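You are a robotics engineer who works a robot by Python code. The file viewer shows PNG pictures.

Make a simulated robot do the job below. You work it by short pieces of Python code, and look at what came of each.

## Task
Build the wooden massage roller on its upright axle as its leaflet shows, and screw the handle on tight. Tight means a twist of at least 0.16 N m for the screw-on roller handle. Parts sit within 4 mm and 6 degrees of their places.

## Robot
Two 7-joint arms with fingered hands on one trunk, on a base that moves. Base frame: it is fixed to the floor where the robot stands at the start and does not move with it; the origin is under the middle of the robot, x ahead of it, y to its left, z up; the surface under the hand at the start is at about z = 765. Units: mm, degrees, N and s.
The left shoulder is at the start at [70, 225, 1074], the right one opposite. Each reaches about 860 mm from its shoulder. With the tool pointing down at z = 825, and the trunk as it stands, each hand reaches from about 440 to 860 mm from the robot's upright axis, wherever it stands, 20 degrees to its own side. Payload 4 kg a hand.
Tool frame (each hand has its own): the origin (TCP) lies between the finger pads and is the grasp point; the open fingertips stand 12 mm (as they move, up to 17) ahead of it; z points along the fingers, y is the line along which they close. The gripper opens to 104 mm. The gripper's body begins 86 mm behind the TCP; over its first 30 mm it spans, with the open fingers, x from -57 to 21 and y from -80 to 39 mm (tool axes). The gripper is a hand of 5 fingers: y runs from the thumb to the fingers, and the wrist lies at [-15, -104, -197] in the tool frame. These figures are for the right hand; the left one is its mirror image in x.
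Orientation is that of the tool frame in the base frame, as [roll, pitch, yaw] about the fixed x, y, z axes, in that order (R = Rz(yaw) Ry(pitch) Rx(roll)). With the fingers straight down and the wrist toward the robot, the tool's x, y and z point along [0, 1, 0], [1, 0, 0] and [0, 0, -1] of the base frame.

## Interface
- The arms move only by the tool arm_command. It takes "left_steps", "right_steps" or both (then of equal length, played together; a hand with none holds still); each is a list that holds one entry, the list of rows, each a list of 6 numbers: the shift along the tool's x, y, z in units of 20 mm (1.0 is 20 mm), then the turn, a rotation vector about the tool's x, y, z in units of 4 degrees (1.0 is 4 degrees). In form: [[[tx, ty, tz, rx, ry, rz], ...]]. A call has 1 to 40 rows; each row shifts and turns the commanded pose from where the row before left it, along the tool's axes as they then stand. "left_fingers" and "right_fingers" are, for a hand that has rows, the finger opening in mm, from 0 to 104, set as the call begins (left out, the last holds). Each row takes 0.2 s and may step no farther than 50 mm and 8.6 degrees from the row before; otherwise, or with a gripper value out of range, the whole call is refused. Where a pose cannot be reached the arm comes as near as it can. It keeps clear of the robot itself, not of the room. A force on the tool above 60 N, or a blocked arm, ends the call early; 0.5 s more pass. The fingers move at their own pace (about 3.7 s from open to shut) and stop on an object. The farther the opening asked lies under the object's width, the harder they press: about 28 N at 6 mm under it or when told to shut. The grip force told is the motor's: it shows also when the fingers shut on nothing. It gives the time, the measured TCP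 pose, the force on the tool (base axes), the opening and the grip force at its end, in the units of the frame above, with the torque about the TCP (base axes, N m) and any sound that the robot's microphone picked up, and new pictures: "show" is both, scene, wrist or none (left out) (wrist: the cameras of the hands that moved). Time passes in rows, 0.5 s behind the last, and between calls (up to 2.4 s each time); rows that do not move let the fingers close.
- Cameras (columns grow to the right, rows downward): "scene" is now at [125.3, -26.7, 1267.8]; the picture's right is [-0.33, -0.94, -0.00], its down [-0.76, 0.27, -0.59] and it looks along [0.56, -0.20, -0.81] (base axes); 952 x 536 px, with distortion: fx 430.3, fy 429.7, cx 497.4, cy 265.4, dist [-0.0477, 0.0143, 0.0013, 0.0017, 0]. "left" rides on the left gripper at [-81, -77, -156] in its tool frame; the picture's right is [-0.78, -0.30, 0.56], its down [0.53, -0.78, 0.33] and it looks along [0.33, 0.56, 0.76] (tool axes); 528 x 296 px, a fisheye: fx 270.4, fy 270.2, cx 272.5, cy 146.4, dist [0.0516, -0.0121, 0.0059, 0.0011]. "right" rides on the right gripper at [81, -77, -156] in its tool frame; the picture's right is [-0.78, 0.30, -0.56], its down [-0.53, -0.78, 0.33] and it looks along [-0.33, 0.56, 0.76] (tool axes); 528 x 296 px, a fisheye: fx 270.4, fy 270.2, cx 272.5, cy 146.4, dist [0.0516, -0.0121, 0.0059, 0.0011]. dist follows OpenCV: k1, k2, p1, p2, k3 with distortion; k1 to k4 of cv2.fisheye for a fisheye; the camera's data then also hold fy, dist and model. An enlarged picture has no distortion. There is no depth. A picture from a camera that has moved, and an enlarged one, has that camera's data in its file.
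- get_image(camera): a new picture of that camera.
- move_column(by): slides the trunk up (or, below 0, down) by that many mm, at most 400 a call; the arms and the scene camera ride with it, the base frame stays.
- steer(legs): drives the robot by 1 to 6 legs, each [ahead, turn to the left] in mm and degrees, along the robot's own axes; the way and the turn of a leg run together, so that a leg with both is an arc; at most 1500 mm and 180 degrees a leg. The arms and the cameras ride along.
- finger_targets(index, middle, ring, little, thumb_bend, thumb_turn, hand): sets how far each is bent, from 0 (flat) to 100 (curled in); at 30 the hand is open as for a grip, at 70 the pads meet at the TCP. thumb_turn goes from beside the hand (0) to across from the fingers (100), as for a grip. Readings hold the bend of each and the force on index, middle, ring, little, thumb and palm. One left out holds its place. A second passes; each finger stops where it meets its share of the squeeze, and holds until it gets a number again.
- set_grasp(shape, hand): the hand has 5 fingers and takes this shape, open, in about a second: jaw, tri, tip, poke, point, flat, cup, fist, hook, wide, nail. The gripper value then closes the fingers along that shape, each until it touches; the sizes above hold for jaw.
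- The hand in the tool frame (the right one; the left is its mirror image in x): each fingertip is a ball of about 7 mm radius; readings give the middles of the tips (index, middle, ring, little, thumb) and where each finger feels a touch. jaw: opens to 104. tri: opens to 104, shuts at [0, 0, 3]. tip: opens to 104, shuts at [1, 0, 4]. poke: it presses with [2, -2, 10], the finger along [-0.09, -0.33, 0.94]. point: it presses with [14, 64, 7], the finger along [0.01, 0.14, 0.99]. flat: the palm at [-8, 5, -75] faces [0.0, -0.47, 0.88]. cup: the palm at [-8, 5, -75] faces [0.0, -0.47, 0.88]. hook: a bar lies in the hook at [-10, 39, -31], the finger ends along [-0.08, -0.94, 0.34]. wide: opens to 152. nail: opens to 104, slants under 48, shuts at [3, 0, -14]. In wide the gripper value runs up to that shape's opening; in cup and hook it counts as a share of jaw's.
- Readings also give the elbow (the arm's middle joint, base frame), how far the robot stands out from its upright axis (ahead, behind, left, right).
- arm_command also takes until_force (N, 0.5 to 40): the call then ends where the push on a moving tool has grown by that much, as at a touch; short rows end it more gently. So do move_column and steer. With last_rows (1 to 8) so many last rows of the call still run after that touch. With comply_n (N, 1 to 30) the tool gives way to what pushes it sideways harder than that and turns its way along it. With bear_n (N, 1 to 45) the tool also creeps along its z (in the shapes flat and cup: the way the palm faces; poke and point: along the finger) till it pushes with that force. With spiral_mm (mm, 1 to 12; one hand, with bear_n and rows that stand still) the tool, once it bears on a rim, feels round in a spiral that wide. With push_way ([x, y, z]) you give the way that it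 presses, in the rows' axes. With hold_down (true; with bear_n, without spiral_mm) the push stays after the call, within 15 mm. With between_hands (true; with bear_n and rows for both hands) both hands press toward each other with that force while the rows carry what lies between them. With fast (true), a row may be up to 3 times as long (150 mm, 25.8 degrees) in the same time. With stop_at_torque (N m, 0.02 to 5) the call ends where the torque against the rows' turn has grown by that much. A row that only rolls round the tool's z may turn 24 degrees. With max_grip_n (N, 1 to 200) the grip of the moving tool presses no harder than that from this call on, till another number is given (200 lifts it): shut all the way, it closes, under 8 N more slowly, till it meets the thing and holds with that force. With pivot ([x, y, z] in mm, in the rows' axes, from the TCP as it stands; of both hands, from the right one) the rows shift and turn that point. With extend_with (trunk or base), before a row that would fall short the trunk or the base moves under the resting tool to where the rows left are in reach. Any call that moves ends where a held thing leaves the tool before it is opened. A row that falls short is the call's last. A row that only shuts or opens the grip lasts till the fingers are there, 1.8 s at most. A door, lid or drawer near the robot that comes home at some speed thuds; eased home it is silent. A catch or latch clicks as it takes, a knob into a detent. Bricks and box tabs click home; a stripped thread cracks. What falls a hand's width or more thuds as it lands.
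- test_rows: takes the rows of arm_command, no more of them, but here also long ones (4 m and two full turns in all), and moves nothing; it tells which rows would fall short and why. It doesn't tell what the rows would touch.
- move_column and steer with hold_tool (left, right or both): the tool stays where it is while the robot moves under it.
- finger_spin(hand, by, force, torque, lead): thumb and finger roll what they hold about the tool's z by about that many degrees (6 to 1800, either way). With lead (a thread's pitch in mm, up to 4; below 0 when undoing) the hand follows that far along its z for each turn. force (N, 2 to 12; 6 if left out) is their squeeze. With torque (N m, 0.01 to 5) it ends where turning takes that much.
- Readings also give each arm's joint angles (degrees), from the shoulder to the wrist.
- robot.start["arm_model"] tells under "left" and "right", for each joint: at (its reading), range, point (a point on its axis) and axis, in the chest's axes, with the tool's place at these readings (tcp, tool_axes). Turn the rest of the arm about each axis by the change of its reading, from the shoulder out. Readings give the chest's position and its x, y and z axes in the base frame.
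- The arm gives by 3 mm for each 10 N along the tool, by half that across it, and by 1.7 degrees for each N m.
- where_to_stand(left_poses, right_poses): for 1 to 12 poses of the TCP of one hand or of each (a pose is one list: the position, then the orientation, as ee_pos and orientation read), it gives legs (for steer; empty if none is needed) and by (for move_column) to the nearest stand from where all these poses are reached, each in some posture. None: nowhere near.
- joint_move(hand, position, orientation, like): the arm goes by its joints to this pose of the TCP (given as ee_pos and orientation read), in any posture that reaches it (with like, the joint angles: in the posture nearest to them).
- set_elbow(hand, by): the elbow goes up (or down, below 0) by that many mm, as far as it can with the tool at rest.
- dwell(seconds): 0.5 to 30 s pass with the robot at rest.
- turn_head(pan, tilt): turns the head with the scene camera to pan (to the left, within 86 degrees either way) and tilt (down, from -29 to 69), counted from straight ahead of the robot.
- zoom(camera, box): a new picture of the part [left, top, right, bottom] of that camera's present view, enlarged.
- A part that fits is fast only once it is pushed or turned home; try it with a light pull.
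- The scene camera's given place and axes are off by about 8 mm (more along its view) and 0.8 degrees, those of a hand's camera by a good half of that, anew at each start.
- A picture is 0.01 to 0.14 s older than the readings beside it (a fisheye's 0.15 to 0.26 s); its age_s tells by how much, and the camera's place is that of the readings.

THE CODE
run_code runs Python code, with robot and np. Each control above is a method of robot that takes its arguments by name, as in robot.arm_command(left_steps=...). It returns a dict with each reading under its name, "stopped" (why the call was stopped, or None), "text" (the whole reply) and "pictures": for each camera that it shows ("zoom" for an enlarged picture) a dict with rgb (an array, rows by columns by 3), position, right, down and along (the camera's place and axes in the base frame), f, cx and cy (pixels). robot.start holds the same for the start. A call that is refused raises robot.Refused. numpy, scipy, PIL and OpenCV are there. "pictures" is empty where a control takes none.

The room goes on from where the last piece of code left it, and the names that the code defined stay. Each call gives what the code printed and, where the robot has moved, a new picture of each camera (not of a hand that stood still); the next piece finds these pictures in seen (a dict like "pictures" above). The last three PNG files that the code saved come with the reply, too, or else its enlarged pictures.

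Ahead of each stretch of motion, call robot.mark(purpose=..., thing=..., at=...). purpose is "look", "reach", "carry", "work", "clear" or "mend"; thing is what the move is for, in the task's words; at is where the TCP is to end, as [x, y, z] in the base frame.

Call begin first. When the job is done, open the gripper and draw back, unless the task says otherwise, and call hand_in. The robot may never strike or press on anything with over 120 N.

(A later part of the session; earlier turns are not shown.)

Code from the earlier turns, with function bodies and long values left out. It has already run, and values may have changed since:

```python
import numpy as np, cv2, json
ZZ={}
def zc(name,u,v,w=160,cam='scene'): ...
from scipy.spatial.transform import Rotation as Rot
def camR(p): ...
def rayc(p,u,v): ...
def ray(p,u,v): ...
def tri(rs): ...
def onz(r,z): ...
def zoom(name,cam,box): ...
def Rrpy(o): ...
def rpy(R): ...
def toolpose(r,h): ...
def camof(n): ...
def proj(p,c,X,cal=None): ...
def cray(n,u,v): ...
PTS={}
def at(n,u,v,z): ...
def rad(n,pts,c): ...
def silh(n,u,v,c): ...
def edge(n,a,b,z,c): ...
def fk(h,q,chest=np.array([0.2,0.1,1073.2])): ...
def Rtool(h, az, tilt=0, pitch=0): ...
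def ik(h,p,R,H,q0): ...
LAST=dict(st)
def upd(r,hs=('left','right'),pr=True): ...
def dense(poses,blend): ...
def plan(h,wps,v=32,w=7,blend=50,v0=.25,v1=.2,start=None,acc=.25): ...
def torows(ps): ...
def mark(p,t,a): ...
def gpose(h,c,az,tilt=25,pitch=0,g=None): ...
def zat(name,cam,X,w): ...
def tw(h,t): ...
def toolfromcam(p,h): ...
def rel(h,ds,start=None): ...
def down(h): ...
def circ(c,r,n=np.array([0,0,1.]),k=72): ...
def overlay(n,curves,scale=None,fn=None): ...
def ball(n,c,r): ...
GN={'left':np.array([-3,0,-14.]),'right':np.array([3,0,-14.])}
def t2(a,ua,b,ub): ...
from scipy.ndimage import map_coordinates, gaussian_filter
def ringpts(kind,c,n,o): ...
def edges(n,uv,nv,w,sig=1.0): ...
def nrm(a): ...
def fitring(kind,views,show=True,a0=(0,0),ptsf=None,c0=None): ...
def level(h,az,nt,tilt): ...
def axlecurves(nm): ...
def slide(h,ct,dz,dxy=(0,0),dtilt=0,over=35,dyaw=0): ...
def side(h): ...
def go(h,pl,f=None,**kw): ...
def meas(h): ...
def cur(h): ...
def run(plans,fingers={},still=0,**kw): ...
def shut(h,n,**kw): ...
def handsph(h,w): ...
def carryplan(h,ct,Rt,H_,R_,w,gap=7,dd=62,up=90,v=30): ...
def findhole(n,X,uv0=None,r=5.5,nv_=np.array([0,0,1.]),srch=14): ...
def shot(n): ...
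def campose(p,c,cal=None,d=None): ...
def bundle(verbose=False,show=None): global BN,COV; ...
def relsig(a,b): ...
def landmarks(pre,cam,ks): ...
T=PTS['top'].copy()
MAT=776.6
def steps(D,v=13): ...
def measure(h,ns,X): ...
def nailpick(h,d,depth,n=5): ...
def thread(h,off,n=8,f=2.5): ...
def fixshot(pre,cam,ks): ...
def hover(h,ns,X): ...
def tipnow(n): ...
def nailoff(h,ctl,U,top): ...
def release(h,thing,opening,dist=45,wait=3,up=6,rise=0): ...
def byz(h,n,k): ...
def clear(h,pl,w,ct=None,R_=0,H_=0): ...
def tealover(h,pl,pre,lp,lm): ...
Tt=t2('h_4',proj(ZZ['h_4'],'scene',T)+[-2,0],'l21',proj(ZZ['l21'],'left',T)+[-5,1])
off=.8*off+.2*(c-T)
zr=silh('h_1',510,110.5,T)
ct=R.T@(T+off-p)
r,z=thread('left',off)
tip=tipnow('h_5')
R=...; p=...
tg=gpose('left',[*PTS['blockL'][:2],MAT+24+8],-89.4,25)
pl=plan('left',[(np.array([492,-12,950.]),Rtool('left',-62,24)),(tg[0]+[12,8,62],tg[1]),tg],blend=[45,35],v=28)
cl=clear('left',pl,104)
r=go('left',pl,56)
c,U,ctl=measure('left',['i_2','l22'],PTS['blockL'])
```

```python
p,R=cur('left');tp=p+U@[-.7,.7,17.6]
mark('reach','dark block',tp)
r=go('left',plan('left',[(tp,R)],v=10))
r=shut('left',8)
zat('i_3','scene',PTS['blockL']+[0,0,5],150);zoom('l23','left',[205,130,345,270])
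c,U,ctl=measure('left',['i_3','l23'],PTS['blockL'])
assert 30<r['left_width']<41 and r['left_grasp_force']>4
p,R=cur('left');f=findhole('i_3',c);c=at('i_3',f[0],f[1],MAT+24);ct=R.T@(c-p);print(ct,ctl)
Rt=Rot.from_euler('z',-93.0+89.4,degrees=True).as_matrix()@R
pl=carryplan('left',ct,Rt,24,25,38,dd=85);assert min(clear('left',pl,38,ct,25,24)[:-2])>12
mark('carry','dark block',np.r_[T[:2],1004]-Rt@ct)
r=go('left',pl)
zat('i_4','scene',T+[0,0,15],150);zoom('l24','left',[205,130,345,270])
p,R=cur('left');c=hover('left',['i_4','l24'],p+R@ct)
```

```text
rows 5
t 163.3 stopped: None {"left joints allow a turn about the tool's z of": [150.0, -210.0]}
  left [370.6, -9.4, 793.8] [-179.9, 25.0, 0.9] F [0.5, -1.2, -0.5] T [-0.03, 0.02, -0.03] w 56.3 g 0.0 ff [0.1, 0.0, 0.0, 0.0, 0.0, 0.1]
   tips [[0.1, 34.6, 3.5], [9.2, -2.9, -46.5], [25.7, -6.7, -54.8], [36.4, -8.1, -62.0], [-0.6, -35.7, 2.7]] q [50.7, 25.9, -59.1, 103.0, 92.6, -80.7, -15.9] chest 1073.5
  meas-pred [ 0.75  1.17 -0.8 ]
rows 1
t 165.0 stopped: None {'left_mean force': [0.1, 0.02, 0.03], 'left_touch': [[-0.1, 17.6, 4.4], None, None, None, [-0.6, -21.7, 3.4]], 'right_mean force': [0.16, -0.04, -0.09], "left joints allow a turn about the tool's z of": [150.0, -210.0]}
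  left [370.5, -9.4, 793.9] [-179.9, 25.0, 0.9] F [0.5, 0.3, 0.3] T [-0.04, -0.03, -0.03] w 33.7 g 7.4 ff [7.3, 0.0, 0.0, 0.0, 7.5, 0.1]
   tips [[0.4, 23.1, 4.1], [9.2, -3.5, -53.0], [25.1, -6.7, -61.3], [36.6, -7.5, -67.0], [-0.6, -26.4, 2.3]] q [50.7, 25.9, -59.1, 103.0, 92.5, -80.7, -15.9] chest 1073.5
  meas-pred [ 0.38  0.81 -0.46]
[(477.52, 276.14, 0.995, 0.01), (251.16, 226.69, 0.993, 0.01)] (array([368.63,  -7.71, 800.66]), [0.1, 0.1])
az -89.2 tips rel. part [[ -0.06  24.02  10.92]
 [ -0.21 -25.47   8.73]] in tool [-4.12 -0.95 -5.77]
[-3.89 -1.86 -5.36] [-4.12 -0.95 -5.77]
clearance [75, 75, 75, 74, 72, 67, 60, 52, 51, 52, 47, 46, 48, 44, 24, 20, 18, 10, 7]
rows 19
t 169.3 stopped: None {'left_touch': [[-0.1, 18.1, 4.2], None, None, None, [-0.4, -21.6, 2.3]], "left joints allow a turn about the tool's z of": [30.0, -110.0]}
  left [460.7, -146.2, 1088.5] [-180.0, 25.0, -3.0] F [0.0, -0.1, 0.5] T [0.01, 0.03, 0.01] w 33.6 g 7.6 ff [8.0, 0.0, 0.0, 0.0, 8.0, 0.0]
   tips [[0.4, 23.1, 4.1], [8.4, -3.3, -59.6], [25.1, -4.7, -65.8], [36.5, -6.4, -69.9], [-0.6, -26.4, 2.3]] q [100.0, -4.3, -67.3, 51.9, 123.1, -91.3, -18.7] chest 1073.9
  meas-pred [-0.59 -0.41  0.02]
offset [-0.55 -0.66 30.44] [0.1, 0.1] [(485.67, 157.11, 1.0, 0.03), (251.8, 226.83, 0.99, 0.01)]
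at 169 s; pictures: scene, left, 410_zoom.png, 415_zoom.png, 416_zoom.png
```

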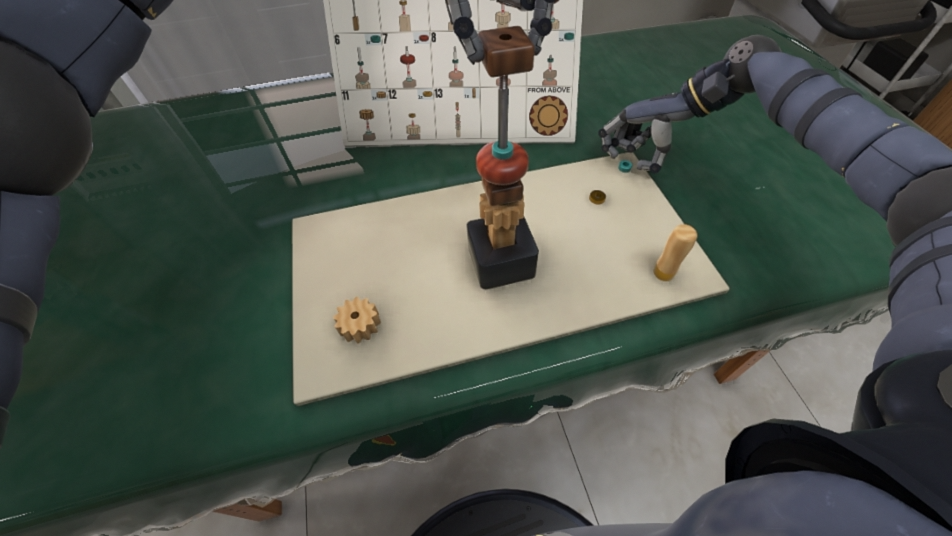

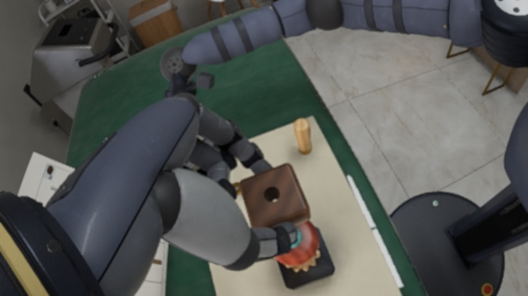

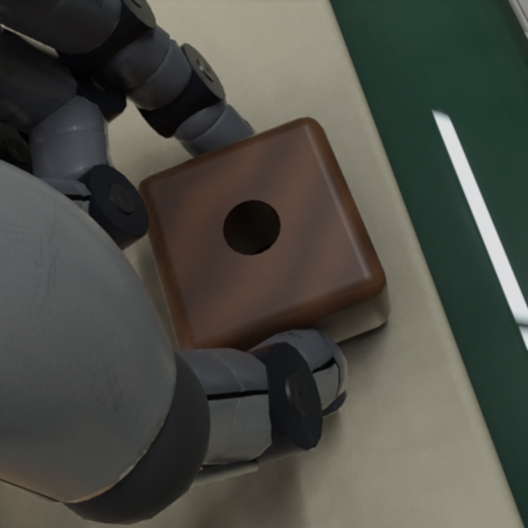

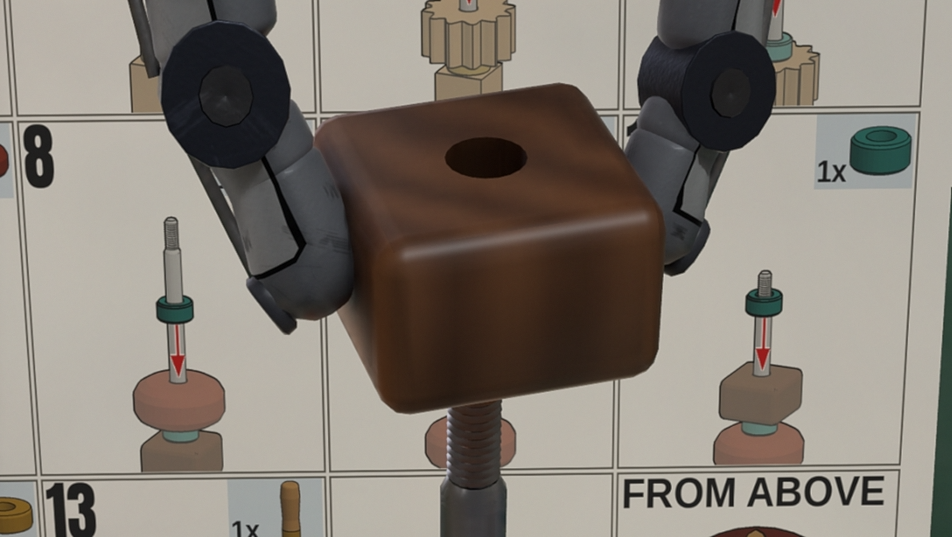

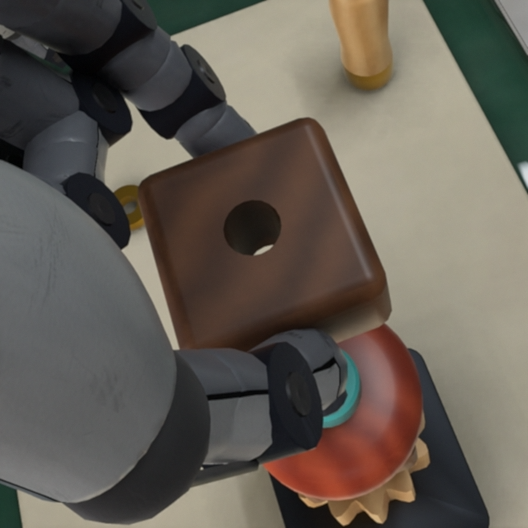

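```python
def lat(n,ul,ur,v):
    s=(silh(n,ul,v,T)[0]+silh(n,ur,v,T)[0])/2;o=campose(ZZ[n],'scene')[0];h=(T-o)[:2];h/=np.linalg.norm(h);return np.array([h[1],-h[0],0])*s
la=lat('i_4',440.5,506.5,520);print(la,'teal top',silh('i_1',510.5,166.5,T));off=c-T-la
p,R=cur('left');ct=R.T@(c-p)
r,z=thread('left',off,9,3)
tip=tipnow('i_5')
if r['stopped'] is None and np.linalg.norm(tip-T)<2.5:
    r=go('left',slide('left',ct,steps(z-1004.2),(T-tip)[:2]))
    p,R=cur('left');print(p+R@ct);zat('i_6','scene',p+R@ct-[0,0,20],170)
```

```text
[ 0.08  0.21 -0.  ] teal top (-0.28, 979.7)
rows 11
t 171.9 stopped: None {'left_touch': [[-0.2, 18.1, 4.4], None, None, None, [0.6, -22.2, 3.1]], "left joints allow a turn about the tool's z of": [30.0, -100.0]}
  left [464.0, -144.9, 1046.7] [-179.8, 25.1, -2.9] F [-0.2, 0.3, 0.2] T [-0.03, -0.02, -0.02] w 33.6 g 7.4 ff [8.2, 0.0, 0.0, 0.0, 8.0, 0.1]
   tips [[0.4, 23.1, 4.1], [8.4, -3.3, -59.6], [25.1, -4.7, -65.8], [36.5, -6.4, -69.9], [-0.6, -26.4, 2.3]] q [101.0, -0.9, -79.3, 56.3, 131.9, -83.6, -22.8] chest 1073.2
  meas-pred [1.44 0.64 0.04]
tip (473.58, 213.63, 1.025, 0.17) [0.67 0.3  0.  ]
rows 9
t 174.1 stopped: None {'left_touch': [[-0.3, 17.7, 3.8], None, None, None, [0.7, -22.6, 2.6]], "left joints allow a turn about the tool's z of": [40.0, -110.0]}
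  left [462.8, -145.0, 996.3] [-179.8, 24.9, -2.9] F [0.0, 0.0, -0.4] T [-0.01, 0.0, 0.03] w 33.6 g 7.9 ff [8.3, 0.0, 0.0, 0.1, 8.1, 0.0]
   tips [[0.4, 23.1, 4.1], [8.4, -3.3, -59.6], [25.1, -4.7, -65.8], [36.5, -6.4, -69.9], [-0.6, -26.4, 2.3]] q [95.8, 0.6, -80.4, 60.8, 128.5, -79.6, -23.5] chest 1073.2
  meas-pred [ 0.07 -0.21 -1.53]
[ 460.19 -142.85 1003.75]
at 174 s; pictures: scene, left, 421_zoom.png, 426_zoom.png
```

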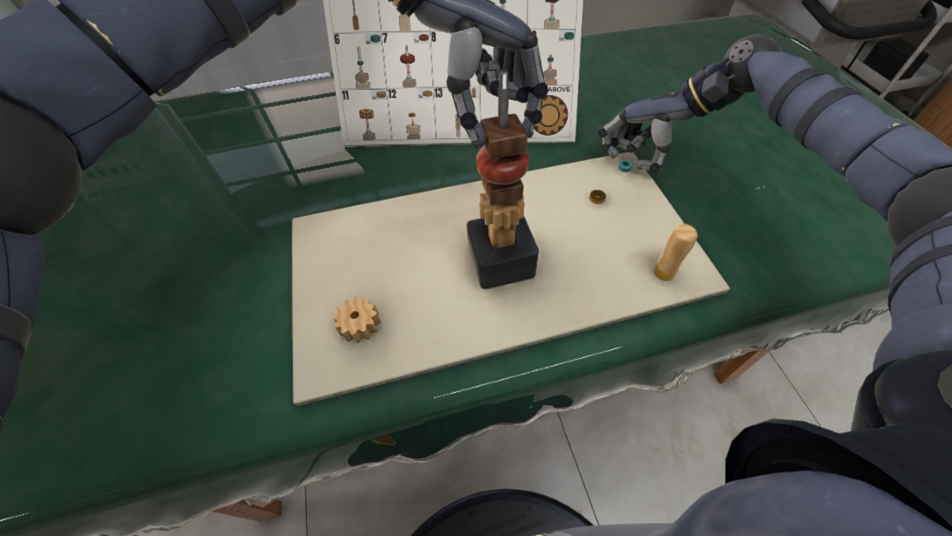

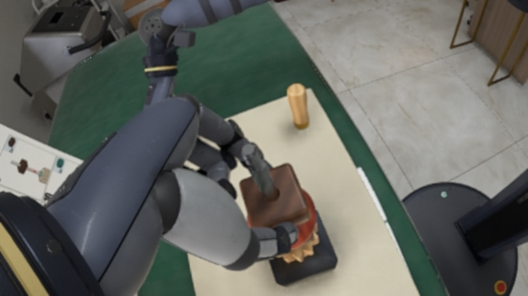

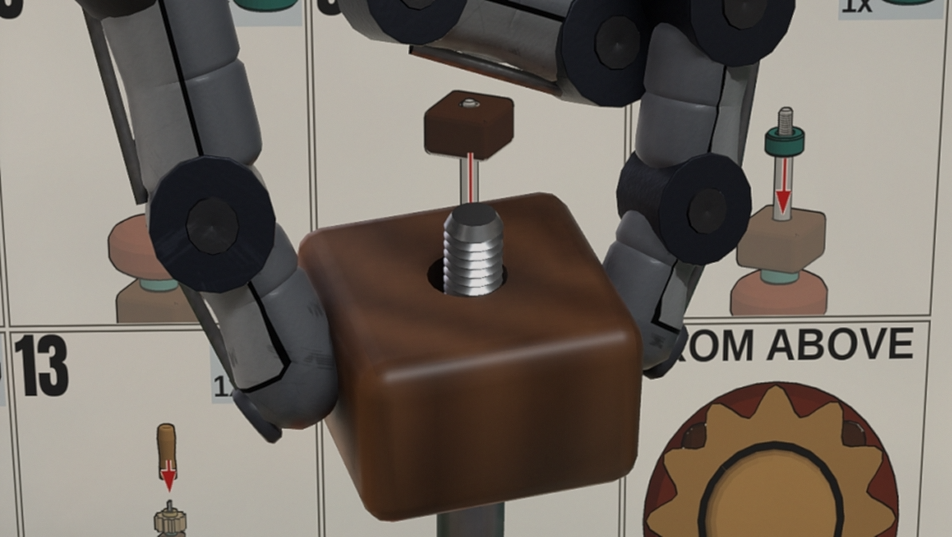

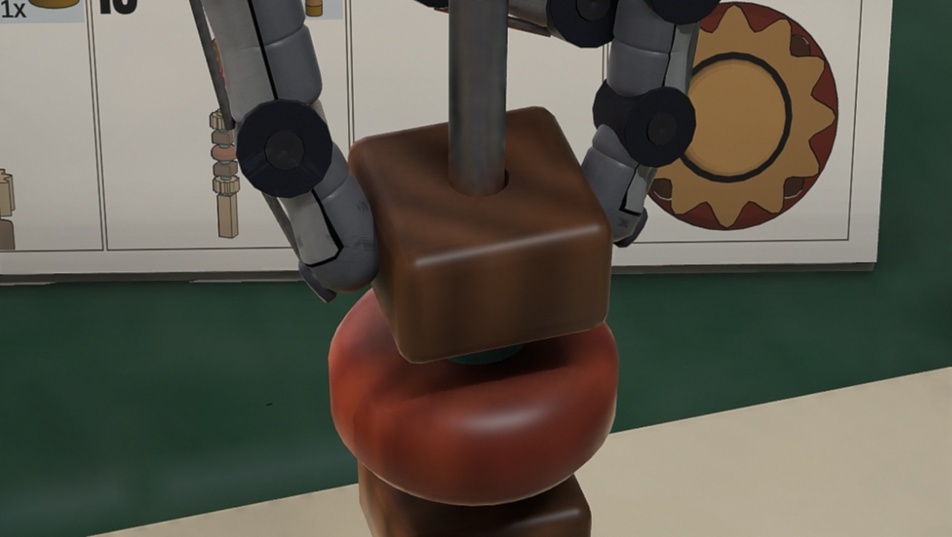

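```python
STACK=1004
r=release('left','dark block',56,dist=55)
tg=gpose('left',[*PTS['gearN'][:2],MAT+24+8],-57.9,22)
mark('reach','toothed wheel',tg[0]-[0,0,18])
pl=plan('left',[(np.array([522,-55,975.]),Rtool('left',-75,24)),(tg[0]+[10,-8,62],tg[1]),tg],blend=[45,35],v=28);cl=clear('left',pl,66);print(cl);assert min(cl)>12
r=go('left',pl,66)
zc('j_1',495,150,220)
zat('j_2','scene',PTS['tealR']+[0,0,10],120);zoom('r13','right',[230,140,330,240])
c,U,ctl=measure('right',['j_2','r13'],PTS['tealR']);d,dep=nailoff('right',ctl,U,1.5);nailoff('right',byz('right','r13','tealR'),U,1.5)
```

```text
rows 9
t 177.1 stopped: None {"left joints allow a turn about the tool's z of": [10.0, -100.0]}
  left [517.3, -147.2, 1003.7] [-180.0, 25.1, -3.0] F [0.0, 0.7, -1.0] T [0.0, 0.02, -0.02] w 56.9 g 0.1 ff [0.0, 0.0, 0.0, 0.0, 0.0, 0.0]
   tips [[0.1, 35.6, 3.7], [9.0, -4.0, -48.7], [24.8, -6.8, -55.3], [36.1, -8.3, -61.6], [-0.2, -36.4, 2.7]] q [98.2, -9.2, -82.7, 35.2, 132.2, -88.8, -36.2] chest 1073.7
  meas-pred [ 0.02  0.15 -0.54]
[30, 26, 25, 26, 35, 45, 53, 61, 71, 84, 99, 111, 117, 120, 121]
rows 15
t 180.6 stopped: None {"left joints allow a turn about the tool's z of": [170.0, -190.0]}
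  left [426.2, 62.3, 812.8] [179.7, 22.1, 31.8] F [0.3, 0.2, 0.8] T [-0.02, 0.0, -0.01] w 66.6 g 0.1 ff [0.1, 0.0, 0.0, 0.0, 0.0, 0.1]
   tips [[0.0, 39.7, 3.9], [9.0, -4.0, -48.7], [24.8, -6.8, -55.3], [36.1, -8.3, -61.6], [0.1, -40.6, 2.5]] q [86.5, 49.5, -101.7, 113.0, 103.8, -39.0, 1.7] chest 1076.0
  meas-pred [-1.44 -1.74  0.06]
[(461.99, 307.87, 0.996, 0.03), (256.01, 261.53, 1.003, 0.01)] (array([ 577.63, -405.06,  786.24]), [0.1, 0.1])
az 35.1 tips rel. part [[ -0.25  23.69  -8.57]
 [ -1.66 -25.01  -9.21]] in tool [-0.79  0.71 -4.87]
shift [-0.27  1.4  10.35]
shift [-0.24  1.34  9.96]
at 181 s; pictures: scene, left, 433_zoom.png, 435_zoom.png, 436_zoom.png
```

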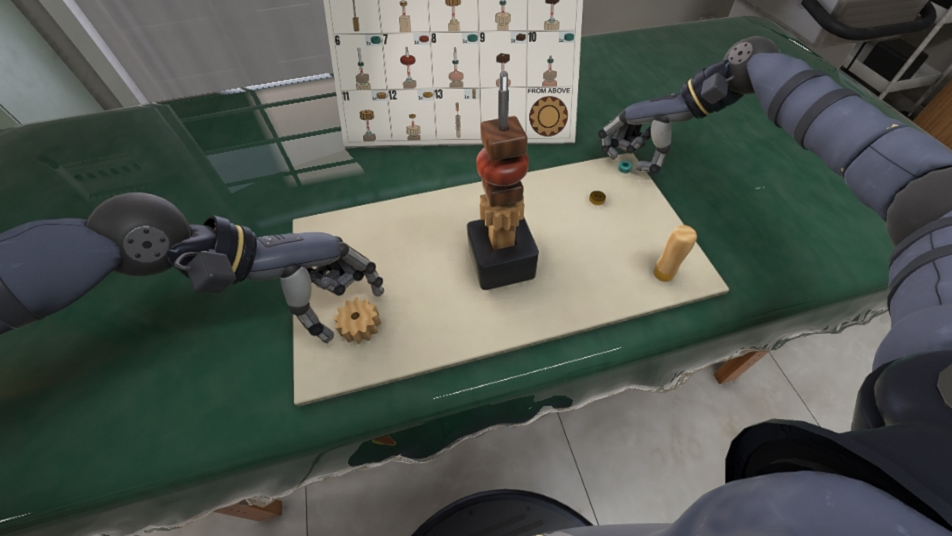

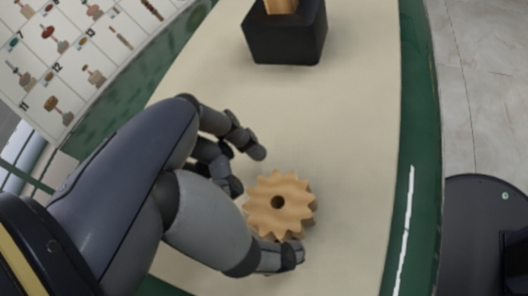

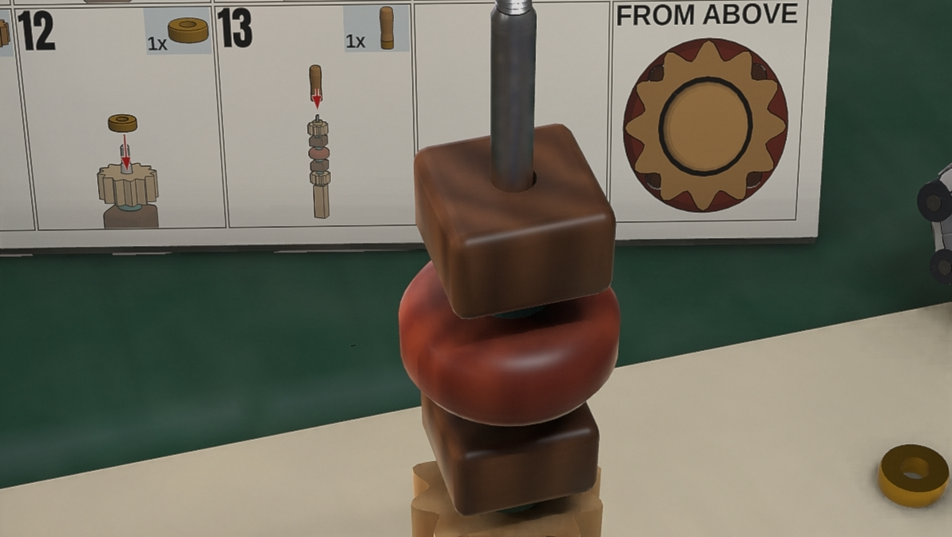

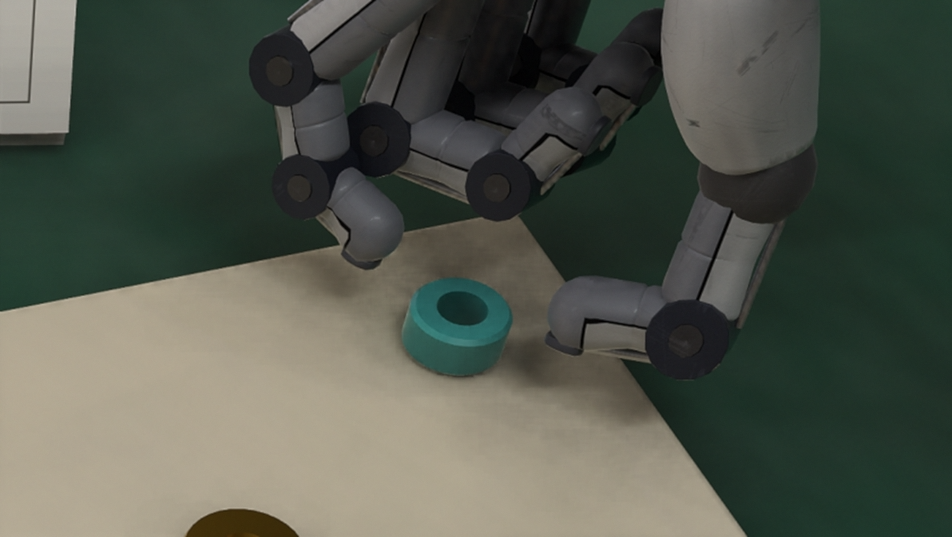

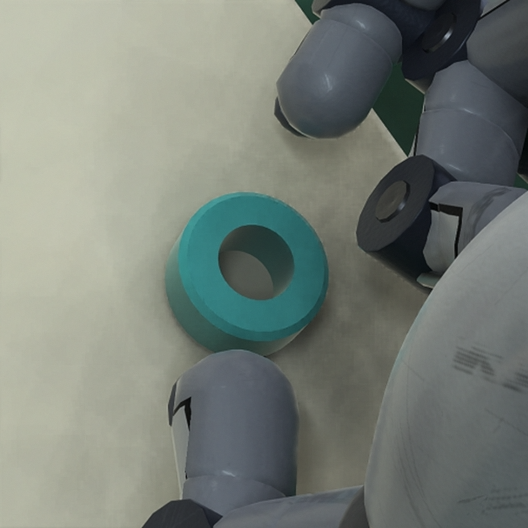

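```python
mark('reach','teal spacer',cur('right')[0]-[0,0,11])
r=nailpick('right',U@[.1,.7,0],11.3)
zat('j_3','scene',PTS['tealR']+[0,0,10],120);zoom('r14','right',[230,140,330,240])
c,U,ctl=measure('right',['j_3','r14'],PTS['tealR'])
assert np.linalg.norm(ctl-[3.5,-.3,-15.3])<1.8 and 14<r['right_width']<22
ct=np.array([3.2,-.3,-14.3]);pl=carryplan('right',ct,Rtool('right',42,20.3),10,11,17,gap=6,dd=55)
mark('carry','teal spacer',np.r_[T[:2],1000])
c,n=tealover('right',pl,'j_4','r15',['gearN'])
```

```text
rows 10
t 183.1 stopped: stopped in row 10 (right hand): the force on the tool changed by as much as was asked; the commanded pose now lies on the row's line, as far along as the tool got {'right_touch': [None, None, None, None, [-2.6, -27.8, -6.9]], "right joints allow a turn about the tool's z of": [170.0, -30.0], 'stopped in row 10 (right hand)': "the force on the tool changed by as much as was asked; the commanded pose now lies on the row's line, as far along as the tool got"}
  right [576.1, -403.0, 772.0] [-179.9, -20.0, 125.0] F [-0.4, -0.4, 1.8] T [-0.04, 0.02, 0.02] w 34.4 g 0.1 ff [0.0, 0.0, 0.0, 0.0, 1.6, 0.0]
   tips [[1.9, 24.4, -13.0], [-9.3, -3.9, -46.8], [-25.1, -6.5, -55.9], [-36.9, -8.1, -62.3], [1.9, -24.5, -15.2]] q [56.1, 58.7, -55.7, 60.9, 111.8, -68.3, -39.8] chest 1076.0
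  meas-pred [-1.04 -0.28  3.45]
rows 1
t 184.6 stopped: None {'right_touch': [[0.7, 11.4, -12.4], None, None, None, [1.5, -14.6, -13.4]], "right joints allow a turn about the tool's z of": [170.0, -30.0]}
  right [577.3, -403.7, 770.7] [180.0, -20.0, 125.0] F [-1.3, -1.2, 2.2] T [-0.02, -0.02, -0.03] w 16.9 g 2.9 ff [5.8, 0.1, 0.0, 0.1, 5.8, 0.0]
   tips [[2.6, 14.9, -12.6], [-8.7, -4.8, -51.9], [-24.6, -6.9, -59.4], [-35.5, -7.3, -65.2], [2.9, -18.0, -14.9]] q [56.0, 58.6, -55.7, 60.8, 111.9, -68.2, -39.9] chest 1076.0
  meas-pred [ 0.45 -0.75 -0.33]
[(463.57, 309.72, 0.999, 0.04), (276.15, 234.57, 1.006, 0.02)] (array([ 576.84, -405.17,  786.36]), [0.0, 0.0])
az 35.0 tips rel. part [[  0.08  15.05   3.4 ]
 [ -0.42 -17.85   1.19]] in tool [  3.68  -0.15 -15.85]
clearance [232, 232, 232, 231, 227, 220, 208, 188, 167, 147, 126, 107, 90, 76, 70, 51, 32, 20, 17, 9, 6]
rows 21
t 189.3 stopped: None {'right_touch': [[2.7, 10.1, -12.8], None, None, None, [1.9, -11.7, -15.1]], "right joints allow a turn about the tool's z of": [170.0, -110.0]}
  right [459.8, -141.1, 1064.3] [180.0, -20.2, 131.9] F [0.5, 0.2, 0.1] T [0.02, -0.01, -0.03] w 16.9 g 2.7 ff [4.5, 0.0, 0.1, 0.1, 4.4, 0.0]
   tips [[2.6, 14.9, -12.6], [-8.0, -3.4, -53.4], [-25.4, -6.3, -60.8], [-35.7, -6.7, -67.1], [2.9, -18.0, -14.9]] q [86.6, 53.2, -53.4, 108.5, 105.8, -81.5, 23.7] chest 1075.5
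  meas-pred [-0.11  0.7  -0.37]
shot [ 0.14  0.15  0.05 -0.03  0.03 -0.01]
offset [-0.37  0.99 17.64] [0.2, 0.2] [(473.9, 188.48, 1.0, 0.28), (275.94, 234.28, 1.01, 0.1)]
lean of normal toward x,y [0.74 0.33] centre [ 459.9  -142.01 1080.52] [0.1, 0.1] depth [-1.51 -0.25] med res 0.13 {'j_4': array([473.97, 188.47]), 'r15': array([276.08, 234.14])}
at 189 s; pictures: scene, right, ov_j_4.png, ov_r15.png
```

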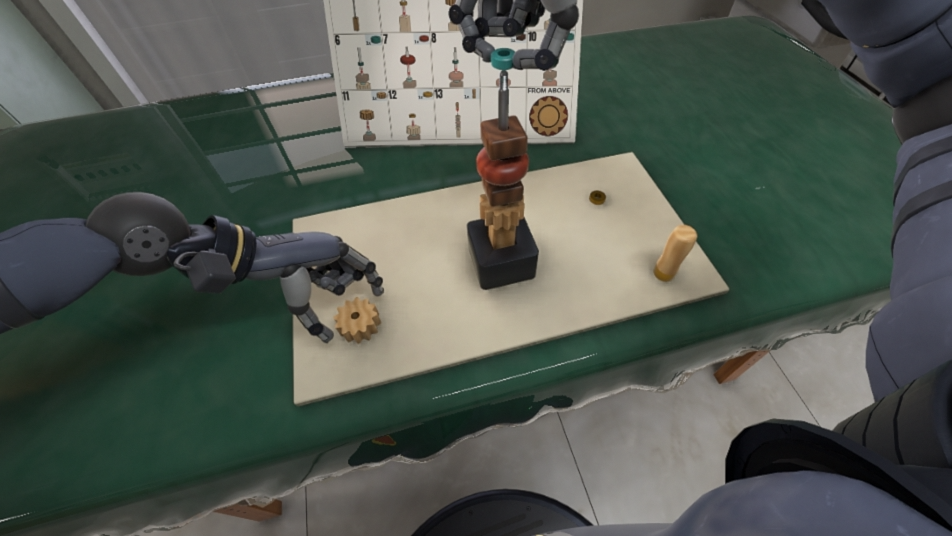

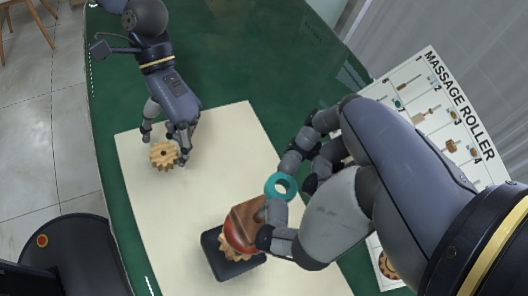

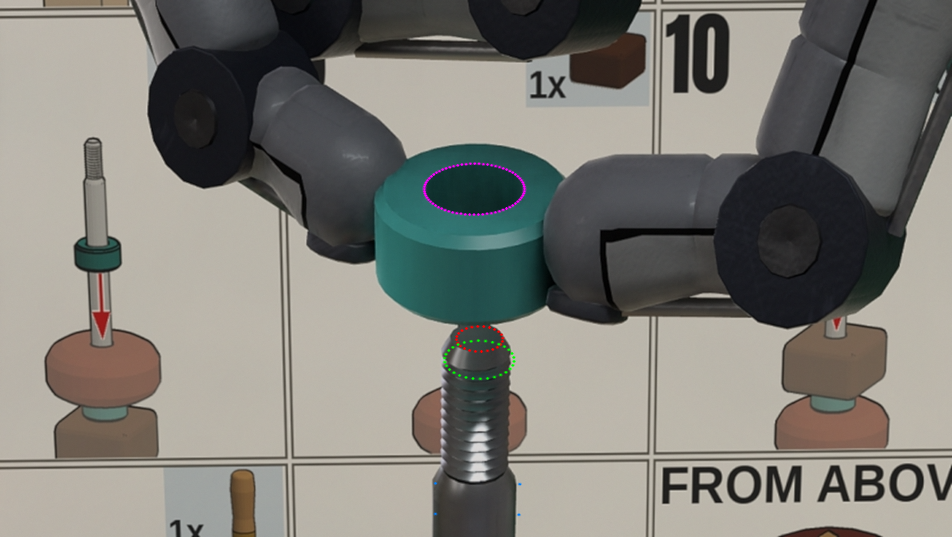

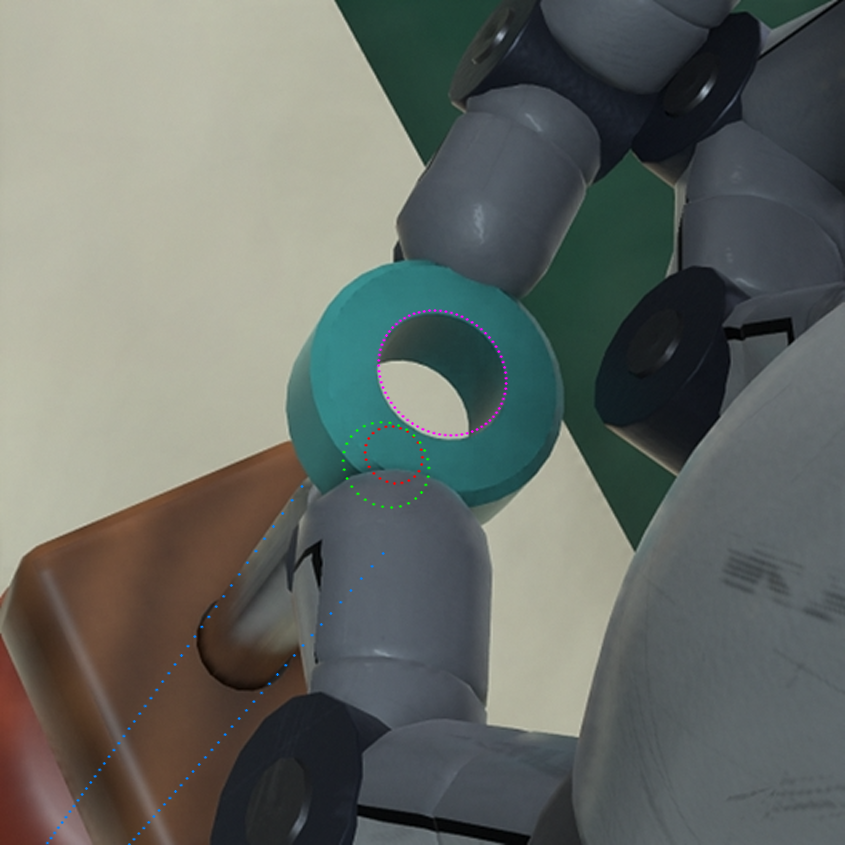

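```python
la=lat('j_4',433,516,520);print(la,'block top',silh('j_1',513.5,179,T));off=c-T-la
p,R=cur('right');ct=R.T@(c-p)
r,z=thread('right',off)
tip=tipnow('j_5')
if r['stopped'] is None and np.linalg.norm(tip-T)<2.5:
    r=go('right',slide('right',ct,steps(z-1015.6),(T+la-tip)[:2],over=20))
    p,R=cur('right');print(p+R@ct);zat('j_6','scene',p+R@ct,150)
```

```text
[ 0.09  0.23 -0.  ] block top (0.15, 1003.1)
rows 10
t 191.8 stopped: None {'right_touch': [[3.2, 9.7, -13.7], None, None, None, [2.3, -11.8, -15.1]], "right joints allow a turn about the tool's z of": [190.0, -120.0]}
  right [461.4, -141.6, 1027.7] [179.8, -20.4, 131.9] F [-0.1, 0.1, 0.2] T [-0.01, 0.0, -0.01] w 16.9 g 2.7 ff [4.5, 0.0, 0.0, 0.0, 4.4, 0.0]
   tips [[2.6, 14.9, -12.6], [-8.0, -3.4, -53.4], [-25.4, -6.3, -60.8], [-35.7, -6.7, -67.1], [2.9, -18.0, -14.9]] q [81.6, 55.4, -54.2, 111.6, 103.4, -77.6, 22.3] chest 1075.5
  meas-pred [ 0.07  1.03 -0.55]
tip (475.94, 211.92, 1.024, 0.05) [0.38 0.2  0.  ]
rows 7
t 193.3 stopped: None {'right_touch': [[2.6, 10.4, -12.8], None, None, None, [1.7, -12.0, -15.6]], "right joints allow a turn about the tool's z of": [190.0, -160.0]}
  right [460.1, -141.9, 998.7] [179.9, -20.3, 132.0] F [-0.2, 0.5, -0.3] T [-0.04, -0.03, -0.01] w 16.9 g 2.7 ff [4.5, 0.0, 0.1, 0.0, 4.3, 0.1]
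   tips [[2.6, 14.9, -12.6], [-8.0, -3.4, -53.4], [-25.4, -6.3, -60.8], [-35.7, -6.7, -67.1], [2.9, -18.0, -14.9]] q [77.7, 56.8, -54.9, 113.5, 101.3, -74.5, 21.1] chest 1075.5
  meas-pred [ 0.62 -0.64 -0.4 ]
[ 460.32 -142.5  1015.31]
at 193 s; pictures: scene, right, 457_zoom.png, 462_zoom.png
```

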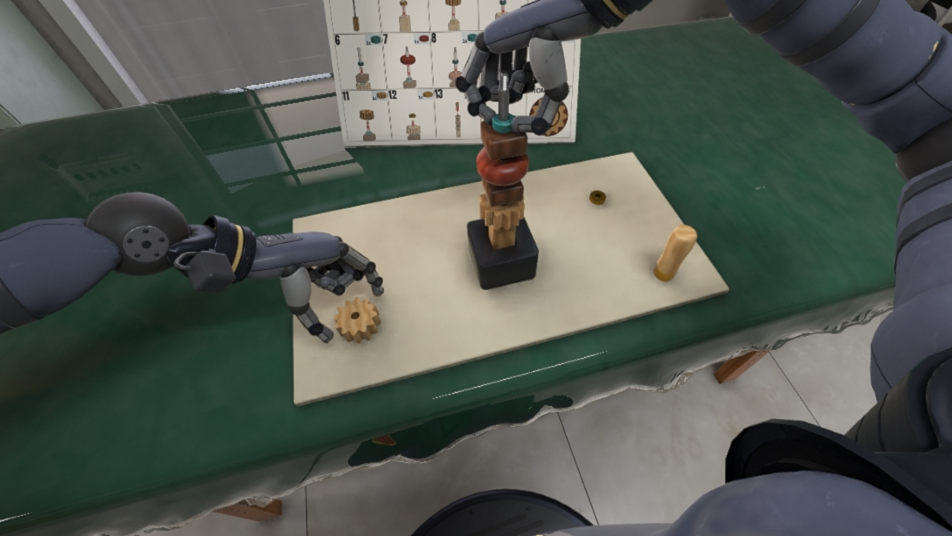

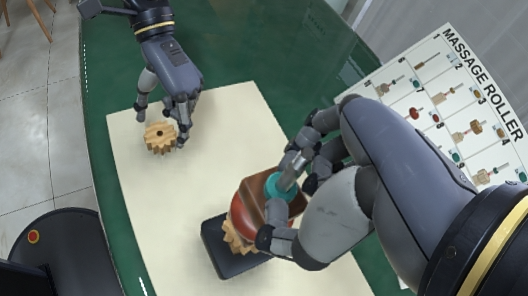

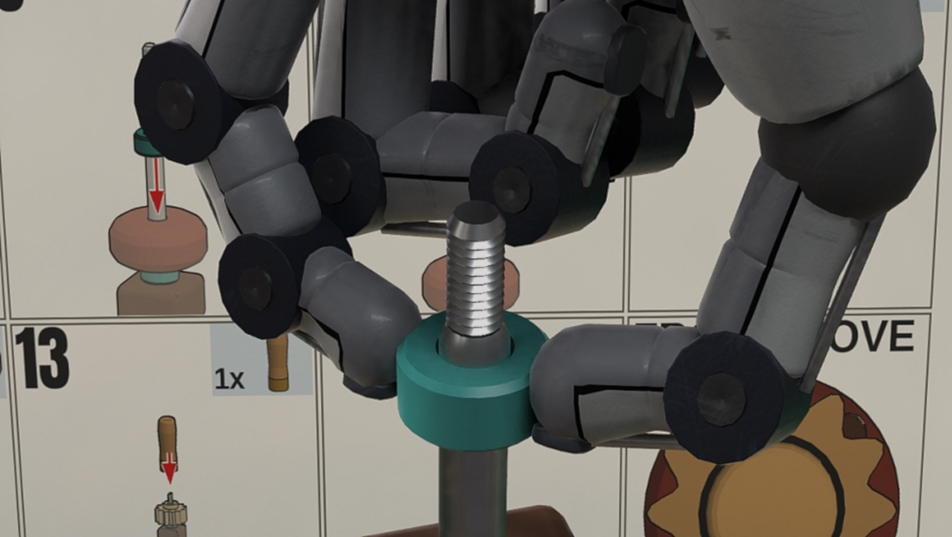

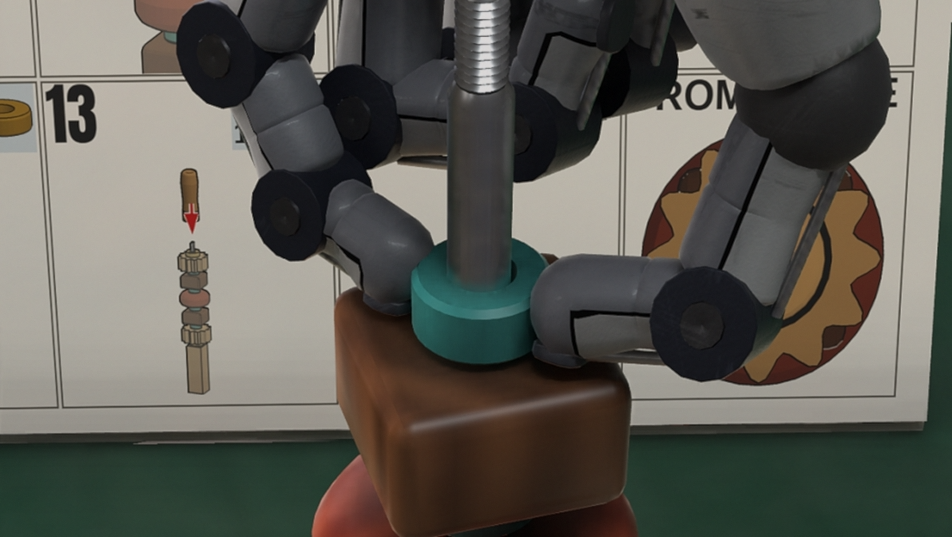

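```python
r=release('right','teal spacer',34,dist=48,rise=1.5,up=8)
tg=gpose('right',[*PTS['washR'][:2],MAT+8+10],42,6,g=GN['right'])
mark('reach','brass washer',tg[0]-[0,0,10])
pl=plan('right',[(np.array([522,-245,975.]),Rtool('right',42,16)),(tg[0]+[0,6,60],tg[1]),tg],blend=[40,35]);cl=clear('right',pl,37);print(cl);assert min(cl)>12
r=go('right',pl,37)
zc('k_1',495,130,220)
zat('k_2','scene',PTS['gearN']+[0,0,5],150);zoom('l25','left',[205,130,345,270])
c,U,ctl=measure('left',['k_2','l25'],PTS['gearN']);print(byz('left','l25','gearN'))
```

```text
rows 8
t 196.1 stopped: None {"right joints allow a turn about the tool's z of": [180.0, -100.0]}
  right [490.8, -177.5, 1006.9] [179.9, -20.2, 131.9] F [0.6, 0.6, -0.5] T [0.0, 0.01, 0.0] w 35.0 g 0.0 ff [0.1, 0.0, 0.1, 0.1, 0.1, 0.0]
   tips [[2.0, 24.5, -13.9], [-9.2, -4.0, -48.2], [-23.5, -6.8, -55.4], [-36.9, -8.8, -61.6], [2.4, -24.7, -14.9]] q [78.8, 57.4, -55.1, 104.8, 104.6, -76.9, 12.4] chest 1076.5
  meas-pred [-1.26  0.12 -0.45]
[25, 30, 41, 60, 81, 96, 107, 118, 121, 125, 130, 132, 133]
rows 13
t 199.1 stopped: None {"right joints allow a turn about the tool's z of": [180.0, -150.0]}
  right [529.9, -329.0, 779.3] [180.0, -6.1, 132.0] F [0.1, -0.4, 0.1] T [0.01, 0.02, -0.02] w 37.5 g 0.0 ff [0.1, 0.1, 0.0, 0.0, 0.0, 0.0]
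   tips [[2.5, 25.6, -13.9], [-9.2, -4.0, -48.2], [-23.5, -6.8, -55.4], [-36.9, -8.8, -61.6], [0.1, -25.6, -14.5]] q [52.8, 68.9, -60.2, 94.4, 97.6, -53.2, -25.1] chest 1076.1
  meas-pred [-0.15  0.7  -0.91]
[(488.84, 279.43, 0.994, 0.03), (267.97, 254.5, 0.982, 0.05)] (array([423.58,  62.81, 803.53]), [0.0, 0.0])
az -58.1 tips rel. part [[  0.    40.65  -4.84]
 [  0.63 -39.65  -5.87]] in tool [ 1.78 -0.96  8.27]
[ 3.16  0.28 10.92]
at 199 s; pictures: scene, right, 469_zoom.png, 471_zoom.png, 472_zoom.png
```

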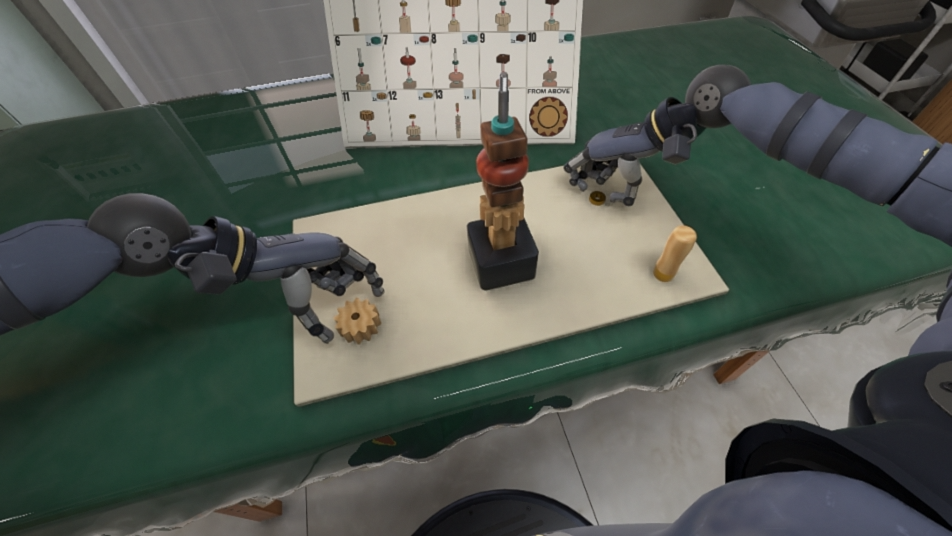

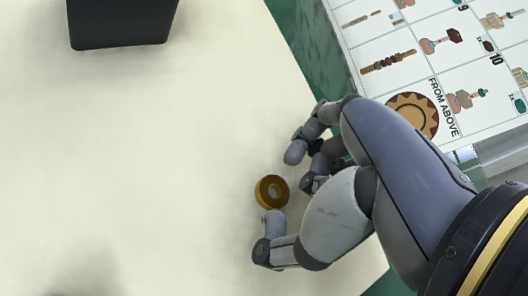

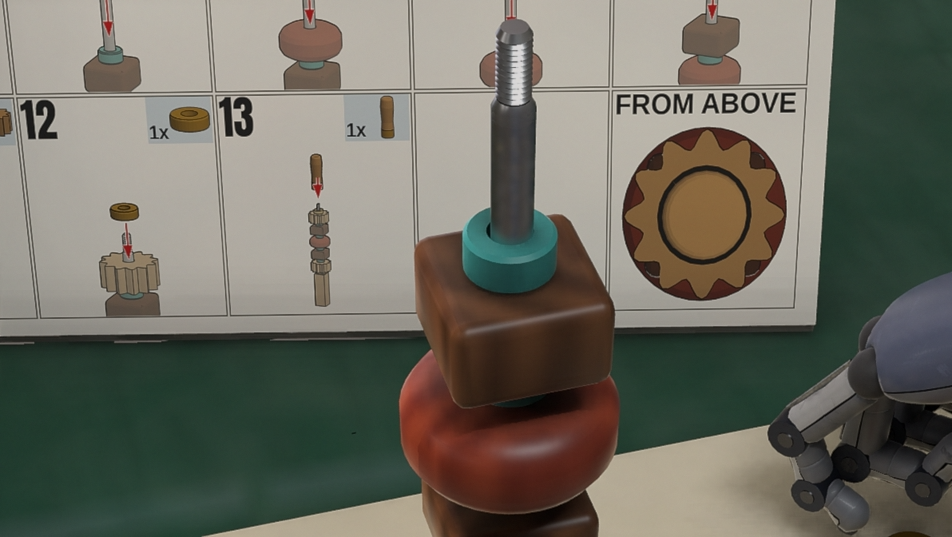

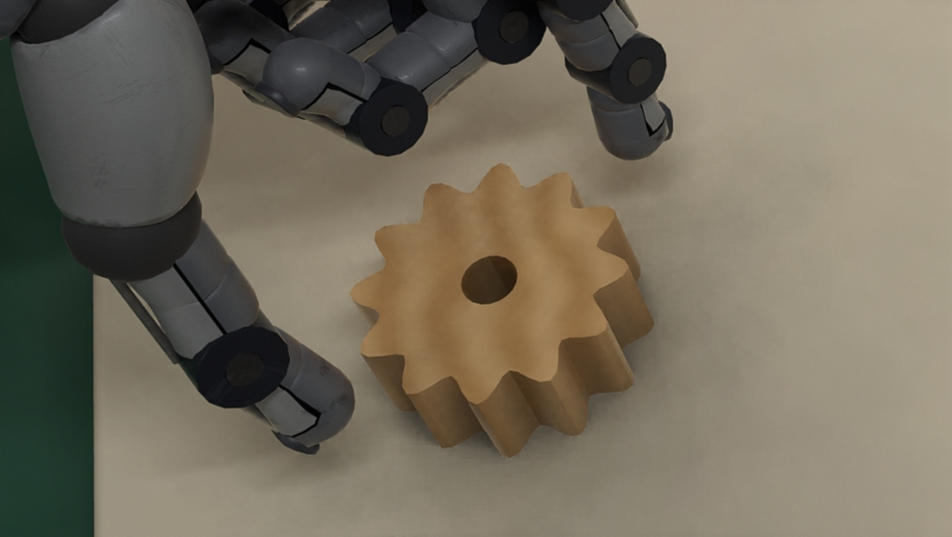

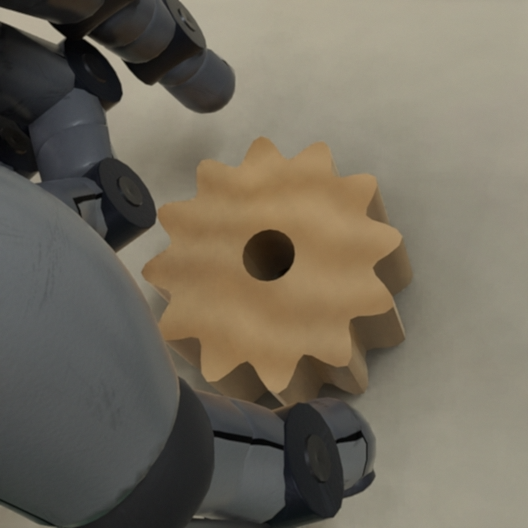

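```python
STACK=1014
T0=tipnow('k_0');print('teal top',silh('k_1',510,231.5,T))
p,R=cur('left');tp=p+U@[-.1,.5,17.2]
mark('reach','toothed wheel',tp)
r=go('left',plan('left',[(tp,R)],v=10))
r=shut('left',8)
zat('k_3','scene',PTS['gearN']+[0,0,5],150);zoom('l26','left',[205,130,345,270])
c,U,ctl=measure('left',['k_3','l26'],PTS['gearN'])
assert 42<r['left_width']<51 and r['left_grasp_force']>4
def gearyaw(n,c):
    im=gaussian_filter(np.sqrt(ZZ[n]['rgb'].astype(float)),(1.5,1.5,0));g=np.sqrt(sum(np.gradient(im,axis=a)**2 for a in(0,1)).sum(2));best=[]
    for y in np.arange(0,30,.25):
        a=np.arange(0,360,1.);d=abs((a+15)%30-15);rr=np.minimum(27,28.3-d*.445);t=np.radians(a+y)
        uv=proj(ZZ[n],camof(n),c+np.c_[rr*np.cos(t),rr*np.sin(t),0*t]);best.append((np.sqrt(map_coordinates(g,[uv[:,1],uv[:,0]],order=1)).mean(),y))
    return max(best)[1]
p,R=cur('left');f=findhole('k_3',c);c=at('k_3',f[0],f[1],MAT+24);ct=R.T@(c-p);print(ct,ctl)
y2=gearyaw('k_3',c);y1=gearyaw('d_1',at('d_1',512.5,165.5,901.5));print('yaws',y2,y1);assert 13<y2<21
Rt=Rot.from_euler('z',26.8-y2,degrees=True).as_matrix()@R
pl=carryplan('left',ct,Rt,24,27,48,dd=85);assert min(clear('left',pl,48,ct,27,24)[:-2])>12
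mark('carry','toothed wheel',np.r_[T[:2],1038]-Rt@ct)
r=go('left',pl)
zat('k_4','scene',T+[0,0,15],150);zoom('l27','left',[205,130,345,270])
p,R=cur('left');c=hover('left',['k_4','l27'],p+R@ct);print(gearyaw('k_4',c))
```

```text
tip (475.46, 214.93, 1.028, 0.07) [0.42 0.13 0.  ]
teal top (-0.68, 1013.3)
rows 5
t 200.4 stopped: None {"left joints allow a turn about the tool's z of": [170.0, -200.0]}
  left [428.2, 62.1, 796.2] [179.7, 22.1, 31.8] F [1.0, 0.2, 0.5] T [0.0, -0.01, -0.02] w 66.6 g 0.1 ff [0.1, 0.1, 0.0, 0.0, 0.0, 0.0]
   tips [[0.0, 39.7, 3.9], [9.0, -4.0, -48.7], [24.8, -6.8, -55.3], [36.1, -8.3, -61.6], [0.1, -40.6, 2.5]] q [84.3, 48.9, -102.2, 111.8, 102.6, -37.6, 0.8] chest 1076.1
  meas-pred [ 0.7  -0.44  0.25]
rows 1
t 201.9 stopped: None {'left_mean force': [-0.15, -0.02, 0.09], 'left_touch': [[0.3, 25.9, 4.0], None, None, None, [0.9, -28.1, 2.9]], 'right_mean force': [-0.26, -0.2, -0.04], "left joints allow a turn about the tool's z of": [170.0, -200.0]}
  left [428.3, 62.3, 796.4] [179.7, 22.1, 31.8] F [0.3, -0.5, 0.0] T [0.01, -0.02, 0.01] w 47.8 g 8.1 ff [7.7, 0.1, 0.1, 0.0, 7.8, 0.0]
   tips [[-0.7, 30.1, 4.2], [8.9, -4.0, -52.5], [25.2, -7.8, -60.1], [35.9, -7.0, -65.0], [0.4, -34.7, 3.0]] q [84.4, 48.9, -102.2, 111.9, 102.6, -37.6, 0.8] chest 1076.1
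  meas-pred [ 0.6  -0.17  0.4 ]
[(487.22, 278.47, 0.996, 0.02), (251.76, 227.79, 0.983, 0.04)] (array([425.44,  63.48, 801.27]), [0.0, 0.0])
az -58.2 tips rel. part [[ -0.63  31.11  10.03]
 [  0.84 -33.69   9.57]] in tool [-3.94 -0.97 -5.43]
[-2.93 -1.13 -4.71] [-3.94 -0.97 -5.43]
yaws 16.0 25.5
clearance [127, 127, 128, 127, 123, 115, 104, 91, 78, 69, 64, 63, 60, 45, 25, 20, 18, 11, 7]
rows 19
t 206.1 stopped: None {'left_touch': [[-0.3, 26.3, 4.0], None, None, None, [1.6, -28.3, 3.0]], "left joints allow a turn about the tool's z of": [100.0, -90.0]}
  left [461.8, -144.5, 1088.6] [179.7, 22.3, 42.4] F [1.1, 0.5, -0.3] T [0.03, 0.02, 0.06] w 47.4 g 8.2 ff [7.9, 0.1, 0.0, 0.0, 7.9, 0.0]
   tips [[-0.7, 30.1, 4.2], [9.1, -3.5, -58.5], [25.4, -4.6, -66.1], [36.4, -5.3, -71.2], [0.2, -33.7, 3.0]] q [116.2, 14.1, -90.0, 88.0, 114.1, -54.4, 35.8] chest 1076.2
  meas-pred [-0.91  0.06  0.6 ]
offset [-1.09 -0.26 31.56] [0.2, 0.2] [(485.09, 155.2, 1.003, 0.04), (249.87, 227.59, 0.996, 0.01)]
26.5
at 206 s; pictures: scene, left, 483_zoom.png, 488_zoom.png, 489_zoom.png
```

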